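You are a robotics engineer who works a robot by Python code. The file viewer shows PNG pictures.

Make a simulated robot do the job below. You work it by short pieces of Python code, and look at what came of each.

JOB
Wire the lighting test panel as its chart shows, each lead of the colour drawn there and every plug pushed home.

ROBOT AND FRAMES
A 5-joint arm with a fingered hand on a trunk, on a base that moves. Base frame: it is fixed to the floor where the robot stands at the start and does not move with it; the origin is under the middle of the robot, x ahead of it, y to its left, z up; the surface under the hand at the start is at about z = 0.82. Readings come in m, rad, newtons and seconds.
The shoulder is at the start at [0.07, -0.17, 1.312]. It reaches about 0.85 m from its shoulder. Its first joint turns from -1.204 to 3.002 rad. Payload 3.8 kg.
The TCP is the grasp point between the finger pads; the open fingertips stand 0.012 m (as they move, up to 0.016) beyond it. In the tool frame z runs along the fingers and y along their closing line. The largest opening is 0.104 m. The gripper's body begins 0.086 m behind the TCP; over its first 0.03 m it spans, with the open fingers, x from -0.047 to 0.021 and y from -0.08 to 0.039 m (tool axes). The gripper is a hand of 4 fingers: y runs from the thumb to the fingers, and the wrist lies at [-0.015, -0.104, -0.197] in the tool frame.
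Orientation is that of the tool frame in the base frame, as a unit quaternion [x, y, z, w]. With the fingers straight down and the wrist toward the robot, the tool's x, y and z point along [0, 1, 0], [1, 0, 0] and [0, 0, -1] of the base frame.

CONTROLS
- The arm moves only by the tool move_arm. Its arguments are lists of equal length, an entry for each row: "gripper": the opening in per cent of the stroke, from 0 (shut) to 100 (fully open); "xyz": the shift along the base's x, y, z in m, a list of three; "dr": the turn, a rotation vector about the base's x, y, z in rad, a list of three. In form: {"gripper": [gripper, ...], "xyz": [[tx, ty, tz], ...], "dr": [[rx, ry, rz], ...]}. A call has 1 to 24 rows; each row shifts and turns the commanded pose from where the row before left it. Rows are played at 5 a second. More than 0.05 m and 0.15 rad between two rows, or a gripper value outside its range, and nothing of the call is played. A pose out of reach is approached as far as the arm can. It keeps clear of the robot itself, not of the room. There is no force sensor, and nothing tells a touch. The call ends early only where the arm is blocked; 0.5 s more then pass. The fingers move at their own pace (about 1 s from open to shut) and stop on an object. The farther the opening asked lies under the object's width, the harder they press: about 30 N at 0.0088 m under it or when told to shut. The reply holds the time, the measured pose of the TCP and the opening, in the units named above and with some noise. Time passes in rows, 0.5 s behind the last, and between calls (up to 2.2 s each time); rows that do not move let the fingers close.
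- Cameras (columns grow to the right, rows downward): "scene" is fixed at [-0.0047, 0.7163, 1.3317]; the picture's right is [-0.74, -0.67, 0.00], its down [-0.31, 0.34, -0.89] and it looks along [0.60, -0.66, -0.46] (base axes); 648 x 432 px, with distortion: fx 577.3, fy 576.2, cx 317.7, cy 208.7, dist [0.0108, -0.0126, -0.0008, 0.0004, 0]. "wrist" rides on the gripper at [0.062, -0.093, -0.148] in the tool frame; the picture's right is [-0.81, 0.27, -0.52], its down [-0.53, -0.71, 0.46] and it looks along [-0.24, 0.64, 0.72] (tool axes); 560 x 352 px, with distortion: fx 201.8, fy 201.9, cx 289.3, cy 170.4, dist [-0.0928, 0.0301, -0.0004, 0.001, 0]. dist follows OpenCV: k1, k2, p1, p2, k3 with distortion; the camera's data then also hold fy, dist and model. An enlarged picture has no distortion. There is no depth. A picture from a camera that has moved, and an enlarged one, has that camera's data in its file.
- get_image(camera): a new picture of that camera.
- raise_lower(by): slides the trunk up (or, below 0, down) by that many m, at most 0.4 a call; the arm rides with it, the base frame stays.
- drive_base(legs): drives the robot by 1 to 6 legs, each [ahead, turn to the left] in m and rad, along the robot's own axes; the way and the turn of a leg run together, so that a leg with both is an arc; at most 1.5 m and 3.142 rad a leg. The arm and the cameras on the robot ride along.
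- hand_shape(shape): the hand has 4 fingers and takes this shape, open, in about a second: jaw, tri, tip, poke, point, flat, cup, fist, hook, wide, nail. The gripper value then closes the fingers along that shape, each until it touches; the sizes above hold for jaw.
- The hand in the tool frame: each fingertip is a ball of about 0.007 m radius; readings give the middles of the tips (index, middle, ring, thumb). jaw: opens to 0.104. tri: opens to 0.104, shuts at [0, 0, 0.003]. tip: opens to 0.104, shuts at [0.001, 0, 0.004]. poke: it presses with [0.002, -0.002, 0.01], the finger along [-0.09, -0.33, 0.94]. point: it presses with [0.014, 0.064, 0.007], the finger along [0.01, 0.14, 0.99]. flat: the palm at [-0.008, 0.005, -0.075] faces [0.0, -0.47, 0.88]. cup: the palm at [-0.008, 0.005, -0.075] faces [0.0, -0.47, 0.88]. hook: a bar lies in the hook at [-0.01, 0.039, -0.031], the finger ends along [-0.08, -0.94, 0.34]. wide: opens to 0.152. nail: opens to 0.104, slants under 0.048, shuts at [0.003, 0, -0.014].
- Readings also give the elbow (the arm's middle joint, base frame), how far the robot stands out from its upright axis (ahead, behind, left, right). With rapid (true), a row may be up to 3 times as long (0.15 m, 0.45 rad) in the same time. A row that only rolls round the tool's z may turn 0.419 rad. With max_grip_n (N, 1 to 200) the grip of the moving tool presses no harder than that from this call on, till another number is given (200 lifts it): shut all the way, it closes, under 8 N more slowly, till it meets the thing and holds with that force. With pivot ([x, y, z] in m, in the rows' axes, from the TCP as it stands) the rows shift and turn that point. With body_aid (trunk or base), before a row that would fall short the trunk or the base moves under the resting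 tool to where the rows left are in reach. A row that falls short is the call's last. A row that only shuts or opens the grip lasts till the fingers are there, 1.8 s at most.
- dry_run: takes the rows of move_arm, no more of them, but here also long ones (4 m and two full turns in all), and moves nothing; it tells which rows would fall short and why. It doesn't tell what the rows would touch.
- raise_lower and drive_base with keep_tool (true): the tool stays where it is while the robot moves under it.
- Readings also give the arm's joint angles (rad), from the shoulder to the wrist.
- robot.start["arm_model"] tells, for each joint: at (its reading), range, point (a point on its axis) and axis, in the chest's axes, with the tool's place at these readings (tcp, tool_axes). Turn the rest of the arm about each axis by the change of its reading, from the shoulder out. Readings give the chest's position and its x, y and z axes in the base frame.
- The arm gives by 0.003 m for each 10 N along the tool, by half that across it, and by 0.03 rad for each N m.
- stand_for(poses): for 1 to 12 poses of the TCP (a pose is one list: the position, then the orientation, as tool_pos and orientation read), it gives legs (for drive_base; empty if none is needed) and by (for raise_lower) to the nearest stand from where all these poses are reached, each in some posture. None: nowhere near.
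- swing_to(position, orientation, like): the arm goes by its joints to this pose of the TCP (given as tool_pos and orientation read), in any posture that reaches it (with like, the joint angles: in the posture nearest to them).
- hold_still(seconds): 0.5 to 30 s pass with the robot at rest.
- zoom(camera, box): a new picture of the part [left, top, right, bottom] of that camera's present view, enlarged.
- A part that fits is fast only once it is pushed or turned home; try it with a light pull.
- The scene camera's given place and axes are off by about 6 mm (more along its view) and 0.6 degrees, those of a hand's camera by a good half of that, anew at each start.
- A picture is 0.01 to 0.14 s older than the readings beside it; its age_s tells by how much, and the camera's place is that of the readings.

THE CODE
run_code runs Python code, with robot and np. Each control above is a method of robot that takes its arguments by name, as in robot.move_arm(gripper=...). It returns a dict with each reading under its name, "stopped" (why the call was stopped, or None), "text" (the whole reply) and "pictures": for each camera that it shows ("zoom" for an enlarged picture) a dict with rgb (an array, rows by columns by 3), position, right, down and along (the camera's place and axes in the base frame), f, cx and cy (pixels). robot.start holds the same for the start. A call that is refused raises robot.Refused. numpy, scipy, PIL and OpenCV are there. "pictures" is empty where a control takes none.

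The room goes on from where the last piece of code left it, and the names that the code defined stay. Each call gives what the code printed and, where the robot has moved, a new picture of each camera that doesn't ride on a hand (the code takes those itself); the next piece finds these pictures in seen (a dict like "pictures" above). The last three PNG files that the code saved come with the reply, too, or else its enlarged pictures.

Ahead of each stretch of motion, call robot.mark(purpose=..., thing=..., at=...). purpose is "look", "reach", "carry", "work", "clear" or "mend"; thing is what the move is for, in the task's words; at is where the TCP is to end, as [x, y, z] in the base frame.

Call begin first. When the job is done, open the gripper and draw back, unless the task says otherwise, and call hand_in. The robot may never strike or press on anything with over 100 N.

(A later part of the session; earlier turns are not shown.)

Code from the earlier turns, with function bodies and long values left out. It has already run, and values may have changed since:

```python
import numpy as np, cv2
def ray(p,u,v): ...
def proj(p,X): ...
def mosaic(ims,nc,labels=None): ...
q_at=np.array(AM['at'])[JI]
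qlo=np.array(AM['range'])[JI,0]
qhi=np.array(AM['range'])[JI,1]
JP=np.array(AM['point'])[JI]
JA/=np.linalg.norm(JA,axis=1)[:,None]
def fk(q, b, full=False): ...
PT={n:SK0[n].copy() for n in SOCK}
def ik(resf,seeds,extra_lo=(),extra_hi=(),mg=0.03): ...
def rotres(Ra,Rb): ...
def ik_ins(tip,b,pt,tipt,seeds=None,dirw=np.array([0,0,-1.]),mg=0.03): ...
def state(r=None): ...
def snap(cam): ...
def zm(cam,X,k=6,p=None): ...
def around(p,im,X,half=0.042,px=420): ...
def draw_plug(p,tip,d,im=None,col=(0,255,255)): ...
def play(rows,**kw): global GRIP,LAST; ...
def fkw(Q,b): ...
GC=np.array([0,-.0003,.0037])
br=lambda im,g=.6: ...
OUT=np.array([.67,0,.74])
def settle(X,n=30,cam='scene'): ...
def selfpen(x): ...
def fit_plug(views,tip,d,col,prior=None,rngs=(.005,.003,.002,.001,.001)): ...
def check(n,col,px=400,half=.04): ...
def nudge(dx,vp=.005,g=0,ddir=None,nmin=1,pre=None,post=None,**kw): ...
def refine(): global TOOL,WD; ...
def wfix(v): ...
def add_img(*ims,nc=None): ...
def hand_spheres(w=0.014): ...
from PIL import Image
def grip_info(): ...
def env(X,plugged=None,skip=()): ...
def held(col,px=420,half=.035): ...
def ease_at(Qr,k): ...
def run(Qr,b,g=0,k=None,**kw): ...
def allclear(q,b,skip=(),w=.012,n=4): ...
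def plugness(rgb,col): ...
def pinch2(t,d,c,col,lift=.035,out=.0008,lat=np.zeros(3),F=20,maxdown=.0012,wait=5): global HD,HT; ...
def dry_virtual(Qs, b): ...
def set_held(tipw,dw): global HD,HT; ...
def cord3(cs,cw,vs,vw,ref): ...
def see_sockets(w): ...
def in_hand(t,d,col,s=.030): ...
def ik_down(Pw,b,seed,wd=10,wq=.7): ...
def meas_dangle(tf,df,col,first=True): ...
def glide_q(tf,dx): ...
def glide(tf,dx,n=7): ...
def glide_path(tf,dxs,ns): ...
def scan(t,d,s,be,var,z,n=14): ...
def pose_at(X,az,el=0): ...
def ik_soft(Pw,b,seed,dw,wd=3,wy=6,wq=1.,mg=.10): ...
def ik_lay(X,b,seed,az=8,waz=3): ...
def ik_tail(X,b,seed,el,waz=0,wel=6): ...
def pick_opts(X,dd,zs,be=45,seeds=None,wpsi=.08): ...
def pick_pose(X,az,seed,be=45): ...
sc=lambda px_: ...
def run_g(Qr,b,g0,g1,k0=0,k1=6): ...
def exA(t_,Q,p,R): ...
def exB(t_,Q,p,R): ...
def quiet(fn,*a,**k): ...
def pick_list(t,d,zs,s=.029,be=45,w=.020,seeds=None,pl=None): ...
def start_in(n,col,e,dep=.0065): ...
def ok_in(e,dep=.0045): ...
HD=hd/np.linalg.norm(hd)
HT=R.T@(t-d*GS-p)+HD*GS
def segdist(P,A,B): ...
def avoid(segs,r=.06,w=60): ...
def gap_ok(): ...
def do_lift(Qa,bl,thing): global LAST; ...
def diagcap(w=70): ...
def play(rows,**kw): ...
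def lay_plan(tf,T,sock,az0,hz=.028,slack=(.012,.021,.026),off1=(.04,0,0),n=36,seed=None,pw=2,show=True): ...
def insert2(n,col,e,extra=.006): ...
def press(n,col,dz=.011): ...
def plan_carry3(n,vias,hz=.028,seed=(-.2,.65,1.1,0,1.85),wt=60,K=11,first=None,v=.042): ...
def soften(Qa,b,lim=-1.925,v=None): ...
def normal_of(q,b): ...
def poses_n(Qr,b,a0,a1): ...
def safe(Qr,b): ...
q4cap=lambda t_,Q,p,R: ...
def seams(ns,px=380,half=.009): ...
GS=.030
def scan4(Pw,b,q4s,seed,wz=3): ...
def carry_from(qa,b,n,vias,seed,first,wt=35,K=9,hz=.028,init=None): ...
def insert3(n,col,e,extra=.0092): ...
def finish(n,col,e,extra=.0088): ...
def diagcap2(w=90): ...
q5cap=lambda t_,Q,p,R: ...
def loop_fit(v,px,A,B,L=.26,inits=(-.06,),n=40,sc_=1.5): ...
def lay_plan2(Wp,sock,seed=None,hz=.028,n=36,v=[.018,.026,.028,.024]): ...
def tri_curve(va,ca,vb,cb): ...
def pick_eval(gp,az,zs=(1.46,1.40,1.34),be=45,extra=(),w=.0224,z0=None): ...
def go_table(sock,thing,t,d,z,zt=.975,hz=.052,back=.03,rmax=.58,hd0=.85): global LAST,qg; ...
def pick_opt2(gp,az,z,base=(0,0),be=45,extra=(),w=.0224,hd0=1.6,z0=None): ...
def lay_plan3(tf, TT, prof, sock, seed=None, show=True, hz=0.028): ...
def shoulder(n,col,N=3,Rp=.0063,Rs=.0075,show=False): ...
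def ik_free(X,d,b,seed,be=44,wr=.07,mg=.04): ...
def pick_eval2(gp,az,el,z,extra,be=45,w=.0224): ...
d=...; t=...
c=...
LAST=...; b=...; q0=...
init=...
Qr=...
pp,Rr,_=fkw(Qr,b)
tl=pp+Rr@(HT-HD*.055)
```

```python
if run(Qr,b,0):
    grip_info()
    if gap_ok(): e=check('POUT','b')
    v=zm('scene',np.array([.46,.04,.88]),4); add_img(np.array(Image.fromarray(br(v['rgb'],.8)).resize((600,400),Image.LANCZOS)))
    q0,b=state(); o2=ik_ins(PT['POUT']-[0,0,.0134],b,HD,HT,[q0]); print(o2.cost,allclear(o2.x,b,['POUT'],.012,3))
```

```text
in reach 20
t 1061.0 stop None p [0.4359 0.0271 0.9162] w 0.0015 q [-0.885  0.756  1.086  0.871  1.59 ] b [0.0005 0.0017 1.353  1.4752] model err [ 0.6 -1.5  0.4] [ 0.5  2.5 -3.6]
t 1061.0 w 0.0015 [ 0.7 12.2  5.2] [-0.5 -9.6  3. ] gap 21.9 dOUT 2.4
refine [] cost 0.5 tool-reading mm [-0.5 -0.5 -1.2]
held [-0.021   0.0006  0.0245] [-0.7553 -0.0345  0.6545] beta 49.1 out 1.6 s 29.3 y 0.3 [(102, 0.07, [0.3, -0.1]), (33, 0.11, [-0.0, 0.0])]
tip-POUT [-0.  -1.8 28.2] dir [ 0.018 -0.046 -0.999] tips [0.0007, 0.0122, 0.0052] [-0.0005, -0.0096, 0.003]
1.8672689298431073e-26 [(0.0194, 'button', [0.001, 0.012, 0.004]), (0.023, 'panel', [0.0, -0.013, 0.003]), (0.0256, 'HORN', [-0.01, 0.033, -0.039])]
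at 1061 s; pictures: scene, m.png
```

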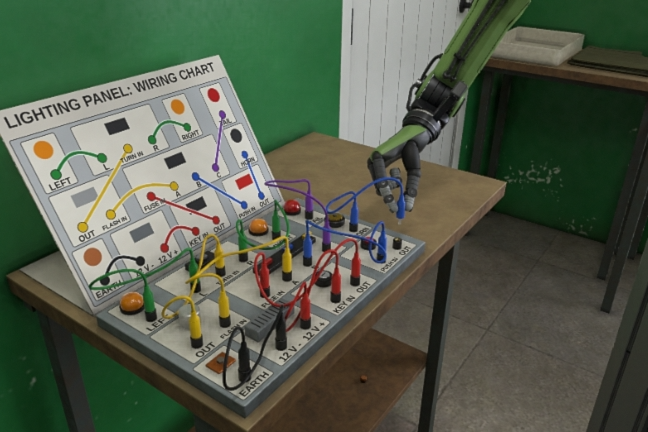

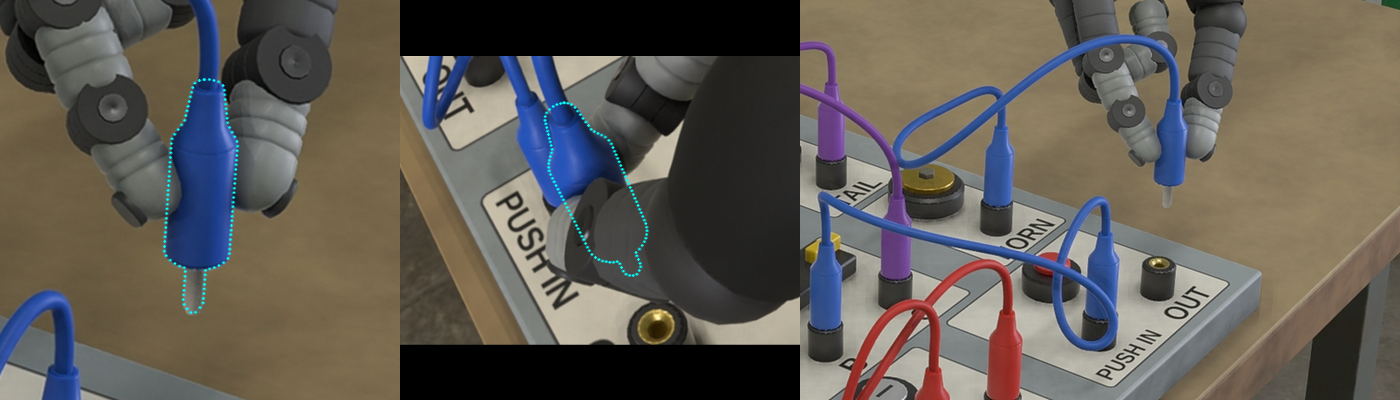

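```python
e,dp=insert3('POUT','b',e,extra=.009); print(e,dp,shoulder('POUT','b'))
```

```text
t 1062.4 stop None p [0.4372 0.0274 0.8909] w 0.0015 q [-0.773  0.654  0.923  0.937  1.588] b [0.0004 0.0016 1.353  1.4752] model err [ 1.3 -1.   0.6] [2.  0.8 0.4]
refine [] cost 0.3 tool-reading mm [-0.8 -0.6 -0.3]
held [-0.0213  0.0009  0.0246] [-0.7588 -0.0271  0.6507] beta 49.4 out 1.7 s 29.6 y 0.4 [(105, 0.08, [0.2, 0.1]), (61, 0.14, [0.0, -0.1])]
tip-POUT [1.2 0.3 3.4] dir [ 0.011 -0.003 -1.   ] tips [0.0007, 0.0122, 0.0052] [-0.0005, -0.0096, 0.003]
t 1063.9 stop None p [0.4357 0.0262 0.881 ] w 0.0029 q [-0.738  0.628  0.871  0.955  1.593] b [-0.0004 -0.0011  1.353   1.4741] model err [ 0.2 -0.2 -0.5] [-0.4  0.3  0.8]
t 1063.9 w 0.0029 [ 0.3 13.8  4.4] [ 3.9 -8.2  3. ] gap 22.3 dOUT -1.4
refine [] cost 0.3 tool-reading mm [0.4 0.7 0.8]
held [-0.0171 -0.003   0.0228] [-0.7191 -0.222   0.6585] beta 47.5 out 1.1 s 27.7 y 0.4 [(98, 0.11, [-0.2, -0.3]), (59, 0.18, [-0.1, 0.1])]
tip-POUT [-2.5 -1.  -0.7] dir [-0.16  -0.107 -0.981] tips [0.0003, 0.0138, 0.0044] [0.0039, -0.0082, 0.003]
NOT IN
[-0.0025 -0.001  -0.0007] None (np.float64(15.89), np.float64(0.91), np.float64(-14.98), 9.6)
at 1066 s; pictures: scene, m.png
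```

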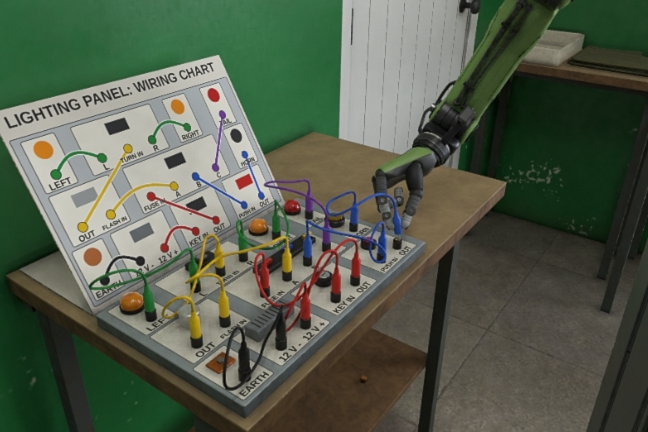

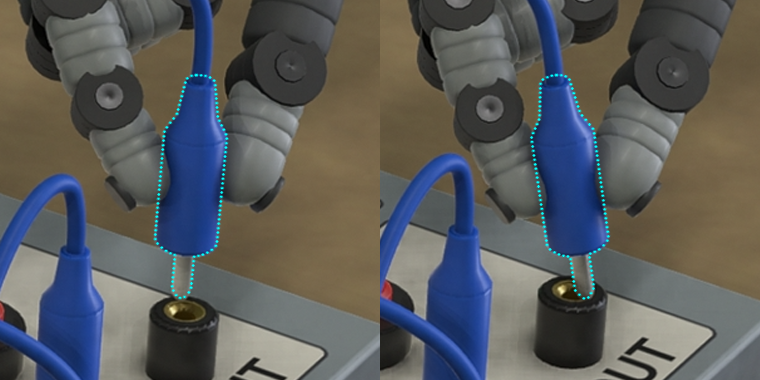

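```python
robot.mark(purpose='mend',thing='plug lifted off the rim of socket PUSH OUT',at=[float(x) for x in np.array(LAST['tool_pos'])+[0,0,.007]])
nudge(np.array([.0008,.0005,.0085]),vp=.006); grip_info(); e=check('POUT','b')
```

```text
t 1067.5 stop None p [0.4366 0.0274 0.8881] w 0.0032 q [-0.759  0.646  0.904  0.948  1.6  ] b [0.0005 0.0004 1.3531 1.4748] model err [ 0.  -1.4 -0.4] [-1.6  1.4 -1.4]
t 1067.5 w 0.0032 [  5.  -11.1  -5.1] [-7.4  5.8 -2.1] gap 21.2 dOUT 6.1
refine [] cost 0.2 tool-reading mm [-0.6  0.5 -0.2]
held [-0.0171 -0.0024  0.0228] [-0.7374 -0.0038  0.6754] beta 47.5 out 8.7 s 29.5 y 0.4 [(0, 0.0, [0.0, 0.0]), (0, 0.0, [0.0, -0.0])]
tip-POUT [-2.6  0.3  5.2] dir [-0.007  0.042 -0.999] tips [0.005, -0.0111, -0.0051] [-0.0074, 0.0058, -0.0021]
at 1068 s; pictures: scene, m.png
```

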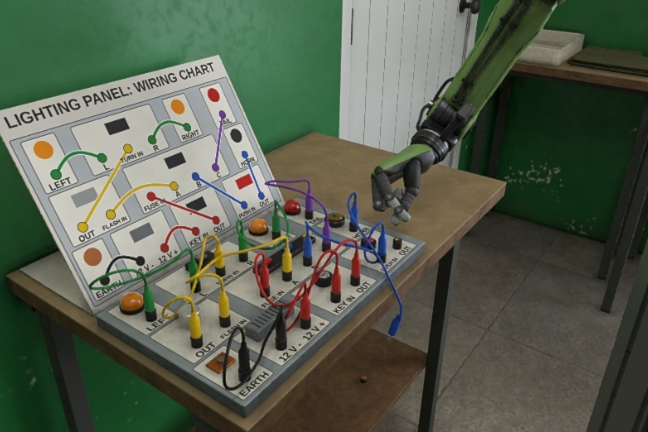

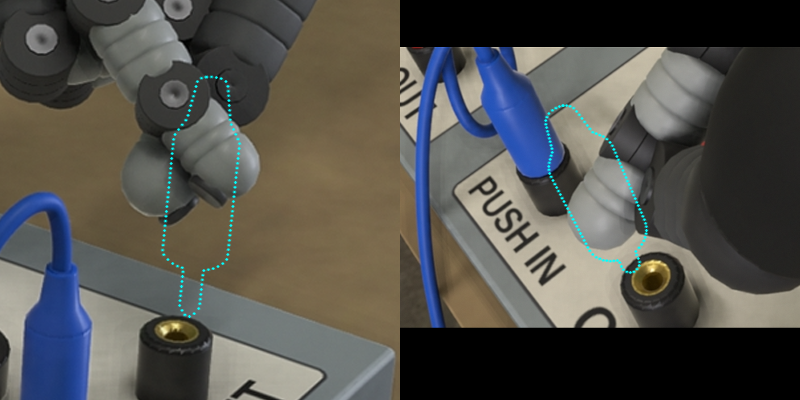

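```python
v=robot.zoom(camera='scene',box=[320,170,470,350])['pictures']['zoom']; w=snap('wrist')
a_=np.array(Image.fromarray(br(v['rgb'],.75)).resize((750,900),Image.LANCZOS)); b_=np.array(Image.fromarray(br(w['rgb'],.8)).resize((840,528),Image.LANCZOS))
im=np.zeros((900,1590,3),np.uint8); im[:,:750]=a_; im[:528,750:]=b_; Image.fromarray(im).save('m.png'); print(LAST['time_s'])
```

```text
1067.5
at 1069 s; pictures: m.png
```

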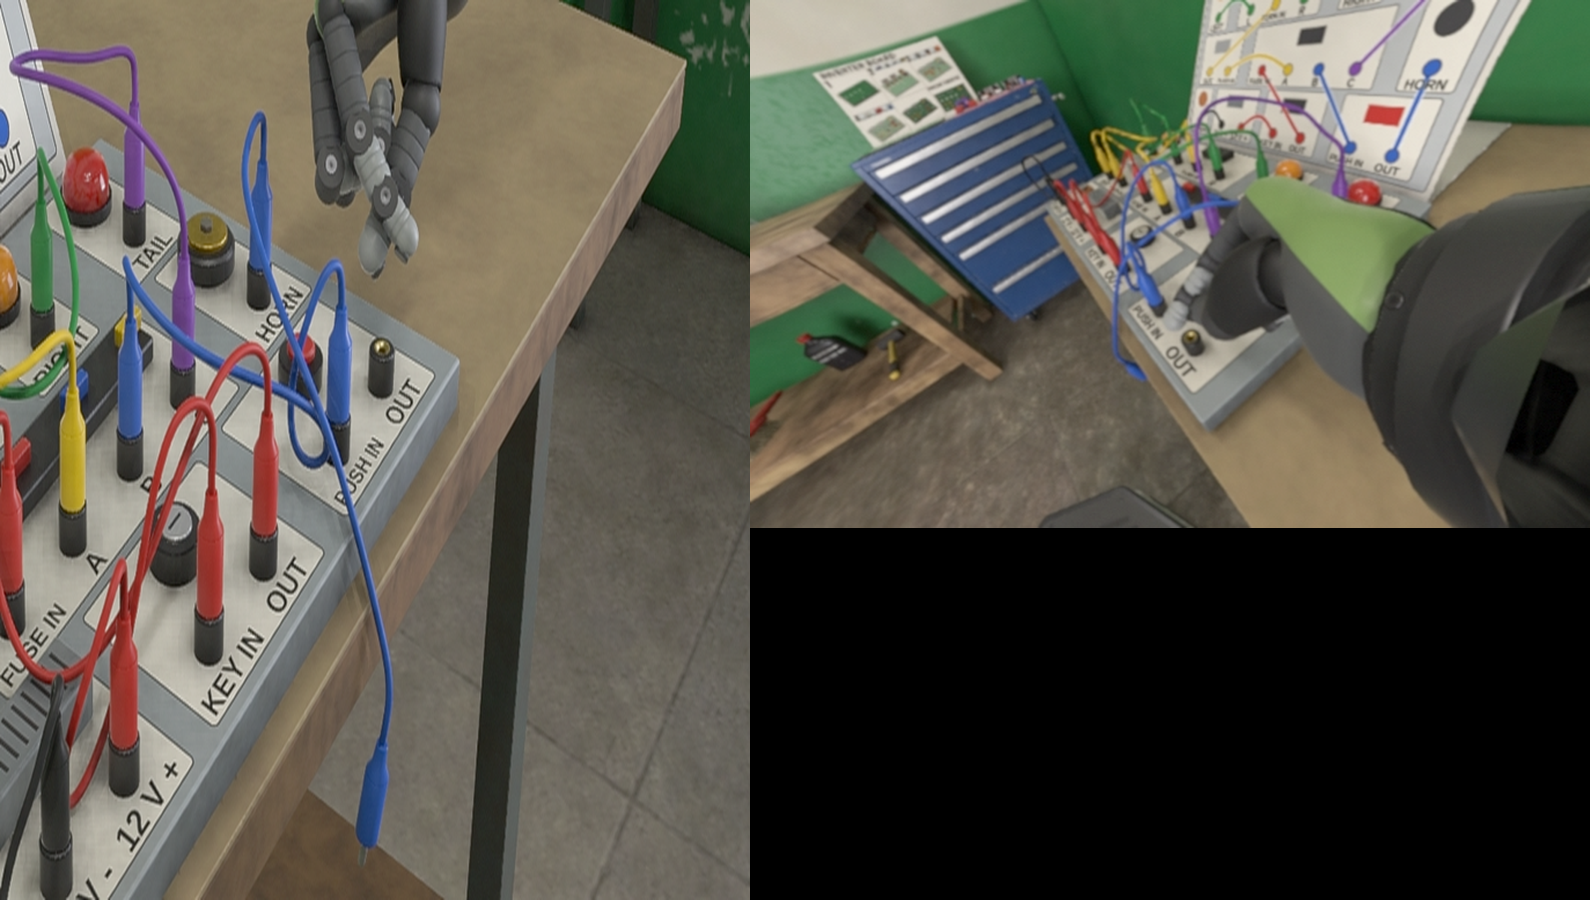

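```python
S=snap('scene')
def tri_px(va,ua,vb,ub):
    ra=ray(va,*ua)[1]; rb=ray(vb,*ub)[1]; k=np.linalg.lstsq(np.c_[ra,-rb],vb['position']-va['position'],rcond=None)[0]; A=va['position']+ra*k[0]; B=vb['position']+rb*k[1]; return (A+B)/2,np.linalg.norm(A-B)
X,err=tri_px(S,(395,325),w,(256,246)); print(X,err)
print(settle(X,8))
vs=zm('scene',X,6); vw=zm('wrist',X,6)
Image.fromarray(mosaic([around(vs,br(vs['rgb'],.75),X,.06,600),around(vw,br(vw['rgb'],.75),X,.06,600)],2)).save('m.png')
```

```text
[0.3747 0.1067 0.7579] 0.001923559995717875
2
at 1069 s; pictures: m.png
```

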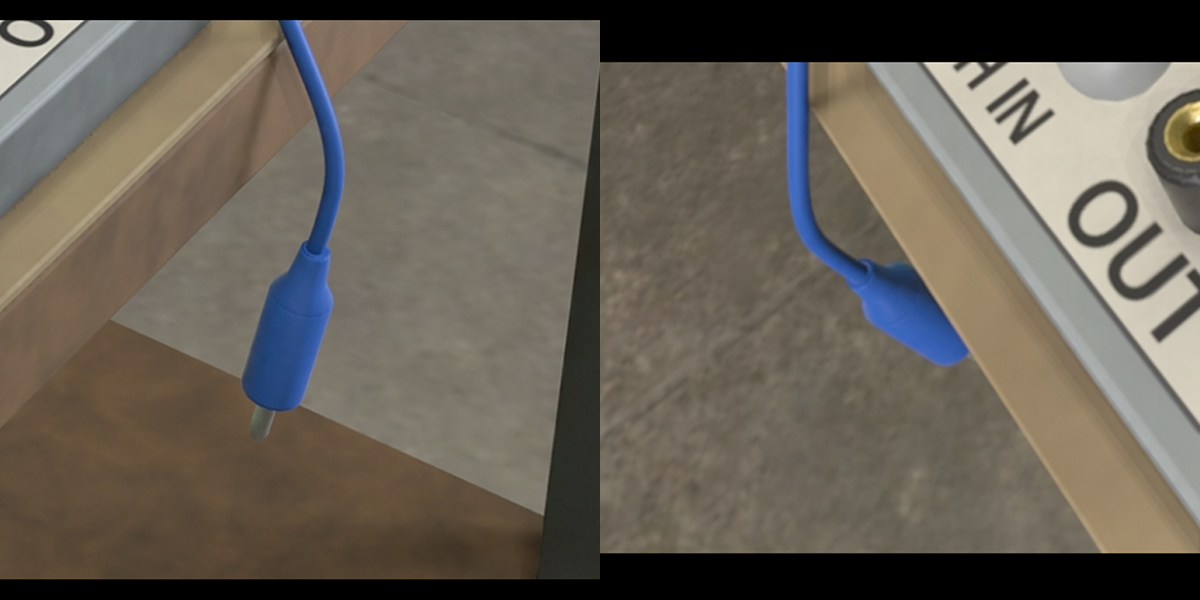

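```python
refine(); vs=zm('scene',X,6); vw=wfix(zm('wrist',X,6))
def px_of(v,X,half,px,u):
    c=proj(v,X); s=px/2/(half*v['f']/((X-v['position'])@v['along'])); return c+(np.array(u,float)-px/2)/s
vs0=zm('scene',X,6); vw0=zm('wrist',X,6)
tail,er=tri_px(vs0,px_of(vs0,X,.06,600,(316,249)),vw0,px_of(vw0,X,.06,600,(865-600,273))); print('tail',tail,er)
r_=ray(vs0,*px_of(vs0,X,.06,600,(257,438)))[1]; o_=vs0['position']; bq=r_@(o_-tail); disc=bq**2-((o_-tail)@(o_-tail)-.0525**2); tips=[o_+r_*(-bq+s*np.sqrt(max(disc,0))) for s in (1,-1)]; print(tips)
best=None
for tp in tips:
    dd=(tp-tail)/np.linalg.norm(tp-tail); V=[dict(vs),dict(vw)]; V[1]['ss']=.0004; V[1]['wt']=.5
    for v in V: v['occ']=None
    t2,d2,info=fit_plug(V[:1],tp,dd,'b',lambda t_,d_:(t_-d_*.0525-tail)/.001,rngs=(.003,.002,.001,.001)); print(t2,d2,info)
    if best is None or info[0][1]<best[0]: best=(info[0][1],t2,d2)
_,t,d=best
v=zm('scene',np.array([.44,.10,.875]),6)
Image.fromarray(mosaic([around(vs,draw_plug(vs,t,d,br(vs['rgb'],.75)),X,.045,500),around(vw,draw_plug(vw,t,d,br(vw['rgb'],.75)),X,.045,500),around(v,br(v['rgb'],.75),np.array([.44,.10,.875]),.055,500)],3)).save('m.png')
```

```text
refine [] cost 0.3 tool-reading mm [-0.8 -0.  -0.6]
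tail [0.3726 0.1062 0.7717] 0.000489932546112454
[array([0.3808, 0.1086, 0.7199]), array([0.3515, 0.1539, 0.7661])]
[0.3812 0.1079 0.7199] [ 0.1671  0.0366 -0.9853] [(126, 0.08, [0.0, 0.0])]
[0.352  0.1542 0.7664] [-0.39    0.9159 -0.095 ] [(126, 0.16, [0.0, 0.0])]
at 1069 s; pictures: m.png
```

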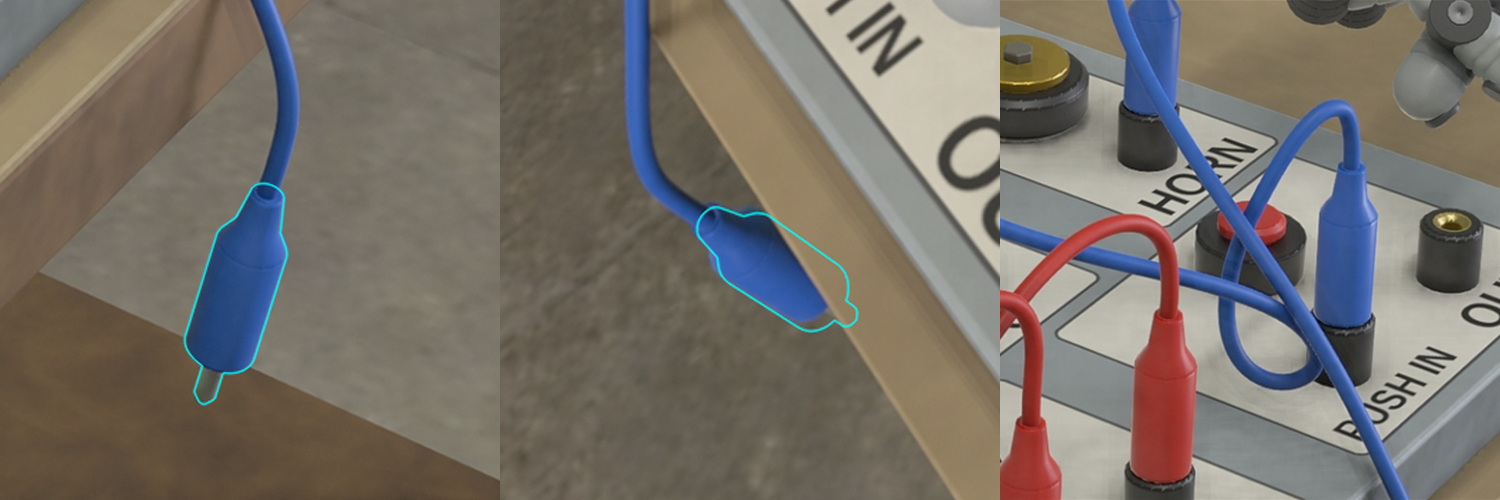

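```python
import inspect
q0,b=state(); print(q0.round(3),b.round(4),LAST['tool_pos'],LAST['width']); print(qlo,qhi); print({k:LAST[k] for k in LAST if k not in ('text','pictures')})
print(t,d, GRIP)
s=snap('scene'); w=snap('wrist')
Image.fromarray(cv2.resize(s['rgb'],None,fx=2,fy=2,interpolation=cv2.INTER_CUBIC)).save('m.png')
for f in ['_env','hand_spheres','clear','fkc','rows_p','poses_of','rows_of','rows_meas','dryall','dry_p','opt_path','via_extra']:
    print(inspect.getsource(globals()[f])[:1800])
print({k:v.round(4).tolist() for k,v in PT.items()})
```

```text
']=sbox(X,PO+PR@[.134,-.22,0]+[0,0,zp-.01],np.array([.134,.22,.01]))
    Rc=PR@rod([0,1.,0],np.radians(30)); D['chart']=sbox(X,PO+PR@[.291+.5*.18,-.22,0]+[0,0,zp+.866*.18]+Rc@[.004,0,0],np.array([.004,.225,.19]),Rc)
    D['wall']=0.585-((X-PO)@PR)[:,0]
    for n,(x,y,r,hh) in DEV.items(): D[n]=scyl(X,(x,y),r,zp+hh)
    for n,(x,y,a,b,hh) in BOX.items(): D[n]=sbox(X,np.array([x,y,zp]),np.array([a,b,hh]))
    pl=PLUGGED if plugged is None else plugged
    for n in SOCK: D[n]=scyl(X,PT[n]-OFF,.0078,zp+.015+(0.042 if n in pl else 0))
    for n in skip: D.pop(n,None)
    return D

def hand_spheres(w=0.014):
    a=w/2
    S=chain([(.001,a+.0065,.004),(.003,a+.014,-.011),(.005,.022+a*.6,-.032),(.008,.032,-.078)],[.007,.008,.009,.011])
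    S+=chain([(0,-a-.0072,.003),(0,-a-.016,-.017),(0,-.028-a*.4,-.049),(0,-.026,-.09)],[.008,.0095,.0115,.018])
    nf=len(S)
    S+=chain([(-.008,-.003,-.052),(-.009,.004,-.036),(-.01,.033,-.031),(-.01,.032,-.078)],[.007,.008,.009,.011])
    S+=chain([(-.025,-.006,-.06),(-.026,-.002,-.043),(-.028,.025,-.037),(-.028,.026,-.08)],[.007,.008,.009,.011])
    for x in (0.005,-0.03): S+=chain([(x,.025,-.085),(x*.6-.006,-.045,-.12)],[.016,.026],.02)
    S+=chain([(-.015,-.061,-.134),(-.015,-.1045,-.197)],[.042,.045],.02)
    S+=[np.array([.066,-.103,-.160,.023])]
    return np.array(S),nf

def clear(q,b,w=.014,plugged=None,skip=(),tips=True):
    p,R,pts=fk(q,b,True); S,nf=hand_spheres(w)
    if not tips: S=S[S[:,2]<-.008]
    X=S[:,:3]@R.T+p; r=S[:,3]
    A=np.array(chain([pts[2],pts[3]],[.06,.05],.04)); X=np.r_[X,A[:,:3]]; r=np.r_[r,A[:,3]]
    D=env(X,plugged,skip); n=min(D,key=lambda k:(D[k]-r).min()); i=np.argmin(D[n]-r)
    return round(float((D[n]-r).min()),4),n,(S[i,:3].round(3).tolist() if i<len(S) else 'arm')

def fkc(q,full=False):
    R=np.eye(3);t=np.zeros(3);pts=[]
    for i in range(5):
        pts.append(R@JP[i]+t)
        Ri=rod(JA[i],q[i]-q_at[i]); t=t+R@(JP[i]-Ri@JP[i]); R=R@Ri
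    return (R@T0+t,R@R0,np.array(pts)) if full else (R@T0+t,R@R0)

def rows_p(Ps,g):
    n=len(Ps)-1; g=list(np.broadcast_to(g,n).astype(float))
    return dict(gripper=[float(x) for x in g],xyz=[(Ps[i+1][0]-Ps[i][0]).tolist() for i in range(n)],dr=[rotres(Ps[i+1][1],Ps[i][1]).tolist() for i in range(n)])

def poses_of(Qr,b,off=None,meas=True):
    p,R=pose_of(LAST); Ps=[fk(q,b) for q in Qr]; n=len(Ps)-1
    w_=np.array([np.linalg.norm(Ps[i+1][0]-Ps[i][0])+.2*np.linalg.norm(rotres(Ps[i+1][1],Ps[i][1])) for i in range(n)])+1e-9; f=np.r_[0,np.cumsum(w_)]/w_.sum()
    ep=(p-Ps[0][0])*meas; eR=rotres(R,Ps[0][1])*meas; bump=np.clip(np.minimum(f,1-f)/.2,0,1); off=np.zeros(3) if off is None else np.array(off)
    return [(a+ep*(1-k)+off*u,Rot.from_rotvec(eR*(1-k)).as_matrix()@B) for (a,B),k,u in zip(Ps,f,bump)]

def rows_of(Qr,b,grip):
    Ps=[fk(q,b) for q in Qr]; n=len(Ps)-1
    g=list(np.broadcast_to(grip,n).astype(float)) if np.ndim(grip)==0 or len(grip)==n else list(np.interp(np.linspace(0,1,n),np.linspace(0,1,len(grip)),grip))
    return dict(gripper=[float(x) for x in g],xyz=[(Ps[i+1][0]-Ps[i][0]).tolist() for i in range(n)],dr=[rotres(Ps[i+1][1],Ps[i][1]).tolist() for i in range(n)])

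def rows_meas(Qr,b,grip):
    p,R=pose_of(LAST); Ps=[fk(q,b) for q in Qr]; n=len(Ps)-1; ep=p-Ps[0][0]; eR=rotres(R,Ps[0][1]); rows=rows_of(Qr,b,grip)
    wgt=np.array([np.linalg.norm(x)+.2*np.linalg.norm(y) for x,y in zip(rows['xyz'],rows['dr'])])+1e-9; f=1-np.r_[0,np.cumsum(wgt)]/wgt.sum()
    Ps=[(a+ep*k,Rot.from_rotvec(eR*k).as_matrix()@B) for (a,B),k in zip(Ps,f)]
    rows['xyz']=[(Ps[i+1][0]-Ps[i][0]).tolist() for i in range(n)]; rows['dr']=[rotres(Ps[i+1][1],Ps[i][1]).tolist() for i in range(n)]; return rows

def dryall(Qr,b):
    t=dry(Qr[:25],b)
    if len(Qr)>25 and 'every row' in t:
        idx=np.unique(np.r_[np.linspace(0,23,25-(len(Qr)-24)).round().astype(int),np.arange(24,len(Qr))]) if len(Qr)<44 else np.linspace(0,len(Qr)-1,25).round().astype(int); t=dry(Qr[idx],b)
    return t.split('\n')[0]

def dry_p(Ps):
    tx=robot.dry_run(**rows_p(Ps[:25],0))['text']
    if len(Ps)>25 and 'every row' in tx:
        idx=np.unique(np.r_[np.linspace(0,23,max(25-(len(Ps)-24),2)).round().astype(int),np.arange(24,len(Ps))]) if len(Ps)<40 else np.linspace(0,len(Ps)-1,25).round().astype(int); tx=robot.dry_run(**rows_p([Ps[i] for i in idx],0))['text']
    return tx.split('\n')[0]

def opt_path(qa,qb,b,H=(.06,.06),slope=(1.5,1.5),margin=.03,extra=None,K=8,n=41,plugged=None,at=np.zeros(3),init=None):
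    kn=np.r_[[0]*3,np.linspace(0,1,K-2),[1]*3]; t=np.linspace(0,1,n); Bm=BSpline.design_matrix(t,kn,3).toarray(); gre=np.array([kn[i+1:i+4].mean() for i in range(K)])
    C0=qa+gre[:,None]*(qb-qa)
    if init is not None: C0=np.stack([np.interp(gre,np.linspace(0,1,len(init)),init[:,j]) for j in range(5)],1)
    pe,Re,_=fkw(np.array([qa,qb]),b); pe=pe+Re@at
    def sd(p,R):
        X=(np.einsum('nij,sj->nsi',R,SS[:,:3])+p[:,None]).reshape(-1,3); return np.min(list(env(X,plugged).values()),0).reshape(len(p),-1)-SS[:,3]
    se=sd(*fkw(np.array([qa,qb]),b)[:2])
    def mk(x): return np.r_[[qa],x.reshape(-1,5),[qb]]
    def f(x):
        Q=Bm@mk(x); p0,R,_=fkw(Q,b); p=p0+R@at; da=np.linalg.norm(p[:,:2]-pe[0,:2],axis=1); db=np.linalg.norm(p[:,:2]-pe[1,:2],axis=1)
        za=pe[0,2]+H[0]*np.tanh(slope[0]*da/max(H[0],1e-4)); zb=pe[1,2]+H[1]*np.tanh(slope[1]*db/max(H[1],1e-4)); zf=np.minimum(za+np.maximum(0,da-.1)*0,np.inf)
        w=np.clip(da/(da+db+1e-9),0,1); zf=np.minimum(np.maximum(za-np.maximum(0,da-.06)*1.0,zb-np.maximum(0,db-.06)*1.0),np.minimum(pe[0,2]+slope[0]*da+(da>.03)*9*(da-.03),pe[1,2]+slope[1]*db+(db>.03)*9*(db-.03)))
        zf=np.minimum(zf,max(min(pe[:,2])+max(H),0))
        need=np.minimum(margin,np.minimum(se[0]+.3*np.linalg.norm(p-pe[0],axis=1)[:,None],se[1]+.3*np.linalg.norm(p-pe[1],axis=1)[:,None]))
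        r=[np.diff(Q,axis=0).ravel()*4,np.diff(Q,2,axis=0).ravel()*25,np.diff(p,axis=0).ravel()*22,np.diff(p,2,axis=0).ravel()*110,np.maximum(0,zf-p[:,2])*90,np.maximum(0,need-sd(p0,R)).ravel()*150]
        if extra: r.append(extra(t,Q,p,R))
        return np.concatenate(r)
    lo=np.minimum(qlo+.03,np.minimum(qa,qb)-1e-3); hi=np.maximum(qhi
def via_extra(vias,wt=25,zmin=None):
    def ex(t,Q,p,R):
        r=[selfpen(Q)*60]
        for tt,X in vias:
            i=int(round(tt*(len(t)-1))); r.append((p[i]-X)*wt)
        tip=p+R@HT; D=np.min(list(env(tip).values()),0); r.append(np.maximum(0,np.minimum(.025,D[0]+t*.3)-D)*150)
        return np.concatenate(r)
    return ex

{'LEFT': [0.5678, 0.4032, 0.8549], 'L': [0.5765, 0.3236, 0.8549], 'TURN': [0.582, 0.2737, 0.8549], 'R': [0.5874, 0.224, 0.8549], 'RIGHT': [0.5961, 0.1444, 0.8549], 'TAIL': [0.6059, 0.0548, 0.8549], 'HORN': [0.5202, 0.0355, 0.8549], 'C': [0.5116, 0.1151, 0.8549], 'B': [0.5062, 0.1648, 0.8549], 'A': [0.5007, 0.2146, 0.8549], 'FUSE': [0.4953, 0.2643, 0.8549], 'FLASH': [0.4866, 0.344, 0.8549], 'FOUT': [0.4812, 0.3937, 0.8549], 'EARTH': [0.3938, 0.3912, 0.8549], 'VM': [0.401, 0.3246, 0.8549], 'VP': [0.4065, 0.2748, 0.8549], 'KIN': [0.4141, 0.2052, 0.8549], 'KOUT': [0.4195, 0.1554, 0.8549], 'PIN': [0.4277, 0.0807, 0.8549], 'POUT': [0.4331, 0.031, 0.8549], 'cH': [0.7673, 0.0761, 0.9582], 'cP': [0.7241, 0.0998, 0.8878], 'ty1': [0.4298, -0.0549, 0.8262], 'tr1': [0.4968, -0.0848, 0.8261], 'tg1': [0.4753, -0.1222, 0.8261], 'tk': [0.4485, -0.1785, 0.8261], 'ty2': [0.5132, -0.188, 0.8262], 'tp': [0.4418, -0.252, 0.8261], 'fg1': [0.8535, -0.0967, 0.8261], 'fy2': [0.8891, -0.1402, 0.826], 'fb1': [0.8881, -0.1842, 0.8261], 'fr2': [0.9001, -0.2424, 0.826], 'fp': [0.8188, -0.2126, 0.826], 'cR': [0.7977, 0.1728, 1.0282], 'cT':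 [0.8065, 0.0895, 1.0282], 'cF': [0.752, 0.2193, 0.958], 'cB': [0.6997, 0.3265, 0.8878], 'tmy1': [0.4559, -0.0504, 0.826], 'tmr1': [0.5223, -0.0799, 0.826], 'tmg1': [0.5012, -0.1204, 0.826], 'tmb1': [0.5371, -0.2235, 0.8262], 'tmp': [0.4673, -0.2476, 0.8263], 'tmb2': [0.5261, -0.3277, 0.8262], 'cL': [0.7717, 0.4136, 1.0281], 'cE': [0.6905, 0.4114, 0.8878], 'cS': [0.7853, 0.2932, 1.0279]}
at 1069 s; pictures: m.png
```

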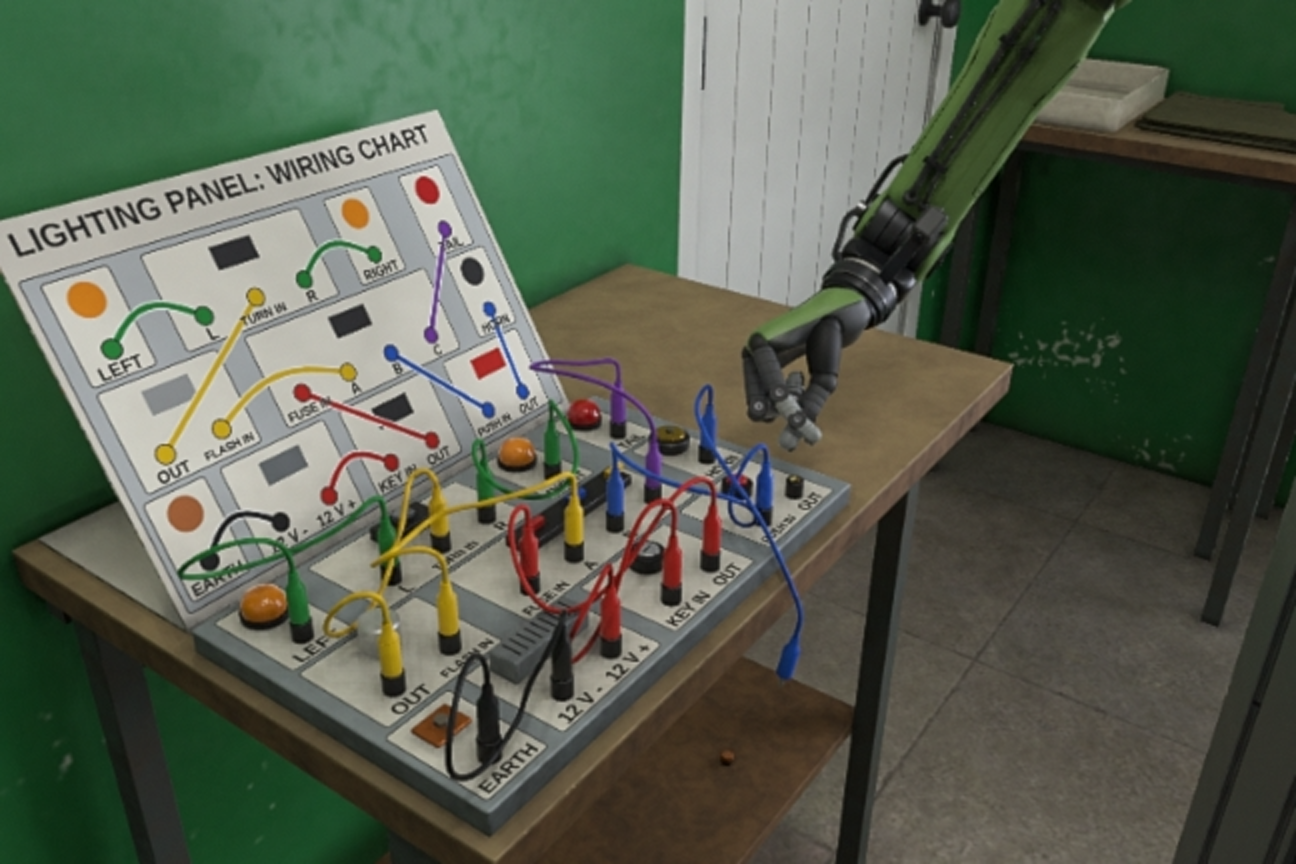

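```python
q0,b=state(); print(q0.round(3),b.round(4),LAST['tool_pos'],LAST['width']); print(qlo,qhi); print({k:LAST[k] for k in LAST if k not in ('text','pictures')})
print(t,d, GRIP); print(LAST['text'])
print(fk(q0,b,True)[2].round(3)); print(JP.round(3),JA.round(3),q_at)
print(HT,HD)
```

```text
[-0.759  0.646  0.904  0.948  1.6  ] [0.0005 0.0004 1.3531 1.4748] [0.4366, 0.0274, 0.8881] 0.0032
[-1.1519 -0.4014  0.0349 -2.0071 -3.002 ] [2.9671 2.5656 2.5133 2.0071 3.002 ]
{'stopped': None, 'time_s': 1067.5, 'tool_pos': [0.4366, 0.0274, 0.8881], 'orientation': [0.349, 0.838, 0.175, -0.38], 'width': 0.0032, 'shape': 'tip', 'fingertips': [[0.005, -0.0111, -0.0051], [-0.0079, -0.0017, -0.0592], [-0.0243, -0.0036, -0.0652], [-0.0074, 0.0058, -0.0021]], 'joint angles': [-0.759, 0.646, 0.0, 0.904, 0.0, 0.948, 1.6], 'elbow': [0.3468, -0.1729, 1.256], "joints allow a turn about the tool's z of": [0.0, 0.0], 'trunk travel left (down, up)': [-0.928, 0.012], 'robot x, y, heading': [0.003, -0.0006, 1.353], 'stands out': [0.272, 0.272, 0.309, 0.55], 'chest position': [0.0005, 0.0004, 1.4748], 'chest axes': [[0.216, 0.9764, -0.0002], [-0.9764, 0.216, 0.0003], [0.0004, 0.0002, 1.0]]}
[0.3812 0.1079 0.7199] [ 0.1671  0.0366 -0.9853] 0.0
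time_s: 1067.5
tool_pos: [0.4366, 0.0274, 0.8881]
orientation: [0.349, 0.838, 0.175, -0.38]
width: 0.0032
shape: tip
fingertips: [[0.005, -0.0111, -0.0051], [-0.0079, -0.0017, -0.0592], [-0.0243, -0.0036, -0.0652], [-0.0074, 0.0058, -0.0021]]
joint angles: [-0.759, 0.646, 0.0, 0.904, 0.0, 0.948, 1.6]
elbow: [0.3468, -0.1729, 1.256]
joints allow a turn about the tool's z of: [0.0, 0.0]
trunk travel left (down, up): [-0.928, 0.012]
robot x, y, heading: [0.003, -0.0006, 1.353]
stands out: [0.272, 0.272, 0.309, 0.55]
chest position: [0.0005, 0.0004, 1.4748]
chest axes: [[0.216, 0.9764, -0.0002], [-0.9764, 0.216, 0.0003], [0.0004, 0.0002, 1.0]]
[[ 0.114  0.047  1.475]
 [ 0.181  0.032  1.475]
 [ 0.345 -0.173  1.258]
 [ 0.47  -0.161  1.002]
 [ 0.471 -0.113  0.975]]
[[ 0.07  -0.1    0.   ]
 [ 0.07  -0.169  0.   ]
 [ 0.203 -0.167 -0.314]
 [ 0.371 -0.168 -0.083]
 [ 0.404 -0.168 -0.127]] [[ 0.    -1.     0.   ]
 [-0.951  0.    -0.31 ]
 [ 0.003 -1.    -0.008]
 [ 0.003 -1.    -0.008]
 [ 0.602  0.008 -0.799]] [ 0.3154 -0.0086  2.3016 -1.971  -0.0023]
[-0.0171 -0.0024  0.0228] [-0.7374 -0.0038  0.6754]
at 1069 s; pictures: none, as the robot has not moved
```

```python
tH,dH=t.copy(),d.copy(); XG=tH-dH*GS
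def Raz(d,beta,az,var=1):
    h=np.array([np.cos(az),np.sin(az),0]); w=h-d*(h@d); w/=np.linalg.norm(w); z=np.cos(beta)*d+np.sin(beta)*w
    x=(np.cos(beta)*z-d)/np.sin(beta); R=np.stack([x,np.cross(z,x),z],1); return R if var>0 else R@np.diag([-1.,-1,1])
def hclear(R,X,w=.0224):
    S,_=hand_spheres(w); P=(S[:,:3]-GC)@R.T+X; D=env(P); return sorted([(round(float((D[k]-S[:,3]).min()),4),k,S[np.argmin(D[k]-S[:,3]),:3].round(3).tolist()) for k in D])[0]
for be in (44,48,54):
    for az in (0,20,35,45,55,65,75):
        R=Raz(dH,np.radians(be),np.radians(az)); print(be,az,hclear(R,XG),'wrist',(XG+R@np.array([-.015,-.104,-.2])).round(3))
Image.fromarray(mosaic([robot.start['pictures']['scene']['rgb'],s['rgb']],2)).save('m.png')
```

```text
44 0 (0.0171, 'table', [0.0, -0.029, -0.025]) wrist [0.206 0.207 0.86 ]
44 20 (0.0117, 'table', [0.005, 0.029, -0.032]) wrist [0.18  0.149 0.853]
44 35 (0.0041, 'table', [0.006, 0.029, -0.04]) wrist [0.174 0.101 0.85 ]
44 45 (-0.0015, 'table', [0.006, 0.029, -0.04]) wrist [0.177 0.069 0.85 ]
44 55 (-0.0085, 'table', [0.006, 0.03, -0.047]) wrist [0.186 0.038 0.85 ]
44 65 (-0.0131, 'table', [0.007, 0.03, -0.055]) wrist [0.2   0.01  0.851]
44 75 (-0.019, 'table', [0.007, 0.031, -0.063]) wrist [ 0.218 -0.016  0.853]
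48 0 (0.0191, 'table', [0.0, -0.029, -0.025]) wrist [0.199 0.207 0.848]
48 20 (0.0142, 'table', [0.005, 0.029, -0.032]) wrist [0.173 0.146 0.841]
48 35 (0.0068, 'table', [0.006, 0.029, -0.04]) wrist [0.169 0.096 0.838]
48 45 (0.0012, 'table', [0.006, 0.029, -0.04]) wrist [0.173 0.063 0.838]
48 55 (-0.0058, 'table', [0.006, 0.03, -0.047]) wrist [0.183 0.031 0.838]
48 65 (-0.0119, 'table', [0.007, 0.03, -0.055]) wrist [0.198 0.002 0.84 ]
48 75 (-0.0182, 'table', [0.007, 0.031, -0.063]) wrist [ 0.217 -0.024  0.842]
54 0 (0.0221, 'table', [0.0, -0.029, -0.025]) wrist [0.19  0.208 0.829]
54 20 (0.0178, 'table', [0.004, 0.028, -0.025]) wrist [0.165 0.142 0.822]
54 35 (0.0109, 'table', [0.005, 0.029, -0.032]) wrist [0.162 0.09  0.819]
54 45 (0.0053, 'table', [0.006, 0.029, -0.04]) wrist [0.168 0.055 0.819]
54 55 (-0.0013, 'table', [0.006, 0.03, -0.047]) wrist [0.179 0.022 0.82 ]
54 65 (-0.0087, 'table', [0.007, 0.03, -0.055]) wrist [ 0.196 -0.008  0.822]
54 75 (-0.0151, 'table', [0.008, 0.031, -0.07]) wrist [ 0.217 -0.035  0.824]
at 1069 s; pictures: m.png
```

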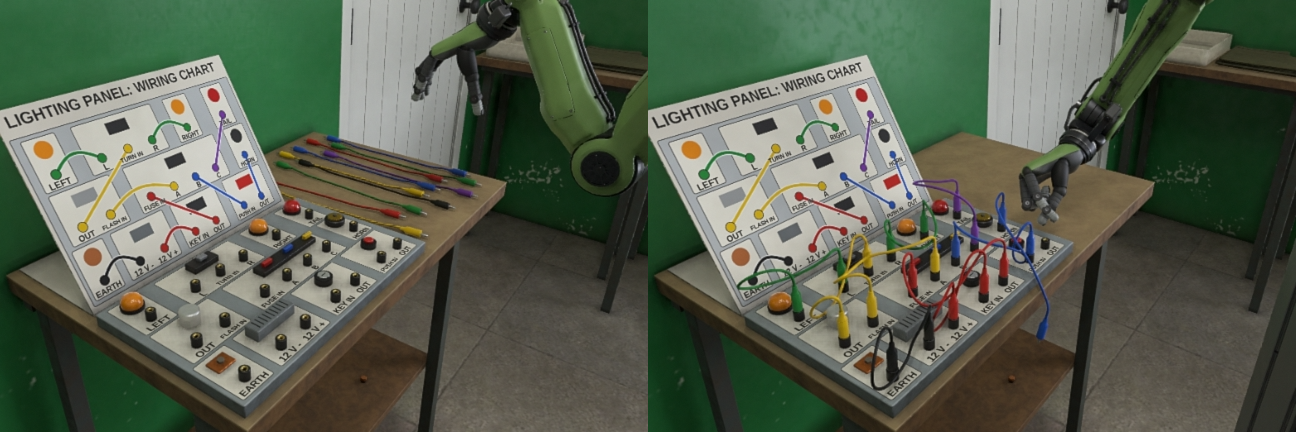

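```python
def stand(az,be,var=1,x0=None,fixb=None):
    R_=Raz(dH,np.radians(be),np.radians(az),var); best=None
    def f(x):
        bb=x[5:].copy(); p,R=fk(x[:5],bb)
        r=[(p+R@GC-XG)*3000,rotres(R,R_)*300,bb[:2]*10,[selfpen(x[:5])*200],[(x[3])*.3,(x[2]-1.2)*.3]]
        return np.concatenate(r)
    seeds=[np.r_[qq,0,0,hd,1.35] for qq in ([0,.3,1.3,-.3,1.4*var],[-.6,.2,1.0,.9,1.4*var],[-.8,.8,1.8,.5,1.9*var],[.2,0.1,.6,.3,1.4*var]) for hd in (-.4,.3,1.)]
    return ik(f,seeds,[-.6,-.6,-1.5,1.0],[.02,.6,2,1.48],mg=.1)
for var in (1,-1):
    for az in (0,15,28):
        o=stand(az,47,var); x=o.x; p,R,pts=fk(x[:5],x[5:],True); print(var,az,round(o.cost,2),x[:5].round(2),x[5:].round(3),'err',(np.linalg.norm(p+R@GC-XG)*1000).round(1),'elbow',pts[2].round(2),'sh',pts[1].round(2))
```

```text
1 0 8.43 [-0.22  1.13  2.16 -1.87  2.9 ] [-0.274  0.298  0.643  1.   ] err 0.1 elbow [ 0.06 -0.04  0.85] sh [-0.12  0.2   1.  ]
1 15 6.71 [ 0.03 -0.13  0.54  0.55  1.05] [ 0.02   0.365 -0.541  1.433] err 0.0 elbow [0.05 0.2  1.1 ] sh [-0.01  0.18  1.43]
1 28 3.58 [-0.05 -0.13  0.52  0.67  1.01] [ 0.02   0.265 -0.315  1.444] err 0.0 elbow [0.06 0.12 1.11] sh [0.03 0.08 1.44]
-1 0 0.02 [-0.21 -0.04  0.81  0.55 -1.21] [-0.001 -0.001  0.738  1.458] err 0.0 elbow [ 0.12 -0.1   1.12] sh [ 0.17 -0.08  1.46]
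-1 15 0.01 [-0.56  0.13  1.4   0.27 -1.08] [-0.    -0.     0.977  1.383] err 0.0 elbow [ 0.13 -0.19  1.08] sh [ 0.18 -0.04  1.38]
-1 28 0.01 [-0.67  0.27  1.42  0.33 -0.99] [-0.    -0.     1.15   1.378] err 0.0 elbow [ 0.19 -0.21  1.1 ] sh [ 0.18 -0.01  1.38]
at 1069 s; pictures: none, as the robot has not moved
```

```python
for be in (44,48,52,58):
    for az in (-10,7,20,35):
        R=Raz(dH,np.radians(be),np.radians(az),-1); print(be,az,hclear(R,XG))
for k,v in list(globals().items()):
    if isinstance(v,dict) and 'fingertips' in v: print(k,v['time_s'],v['width'],v['shape'],np.array(v['fingertips'])[[0,3]].tolist())
    elif isinstance(v,list) and len(v)>3 and isinstance(v[0],dict): print('list',k,len(v),list(v[0])[:8])
print(OUT, robot.start['stands out'])
Image.fromarray(cv2.resize(w['rgb'],None,fx=2,fy=2,interpolation=cv2.INTER_CUBIC)).save('m.png')
```

```text
44 -10 (-0.0043, 'table', [-0.028, 0.025, -0.037])
44 7 (0.0034, 'table', [-0.028, 0.025, -0.037])
44 20 (0.0089, 'table', [-0.028, 0.025, -0.037])
44 35 (0.007, 'table', [0.0, -0.031, -0.041])
48 -10 (-0.0013, 'table', [-0.028, 0.025, -0.037])
48 7 (0.0066, 'table', [-0.028, 0.025, -0.037])
48 20 (0.012, 'table', [-0.028, 0.025, -0.037])
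48 35 (0.0098, 'table', [0.0, -0.031, -0.041])
52 -10 (0.0017, 'table', [-0.028, 0.025, -0.037])
52 7 (0.0097, 'table', [-0.028, 0.025, -0.037])
52 20 (0.015, 'table', [-0.028, 0.025, -0.037])
52 35 (0.0126, 'table', [0.0, -0.031, -0.041])
58 -10 (0.0059, 'table', [-0.028, 0.025, -0.037])
58 7 (0.0142, 'table', [-0.028, 0.025, -0.037])
58 20 (0.0194, 'table', [-0.028, 0.025, -0.037])
58 35 (0.0165, 'table', [0.0, -0.03, -0.033])
list WV 6 ['pos', 'R', 'obs', 'd']
LAST 1067.5 0.0032 tip [[0.005, -0.0111, -0.0051], [-0.0074, 0.0058, -0.0021]]
list LOG 343 ['stopped', 'text', 'time_s', 'tool_pos', 'orientation', 'width', 'shape', 'fingertips']
[0.67 0.   0.74] [0.552, 0.272, 0.309, 0.309]
at 1069 s; pictures: m.png
```

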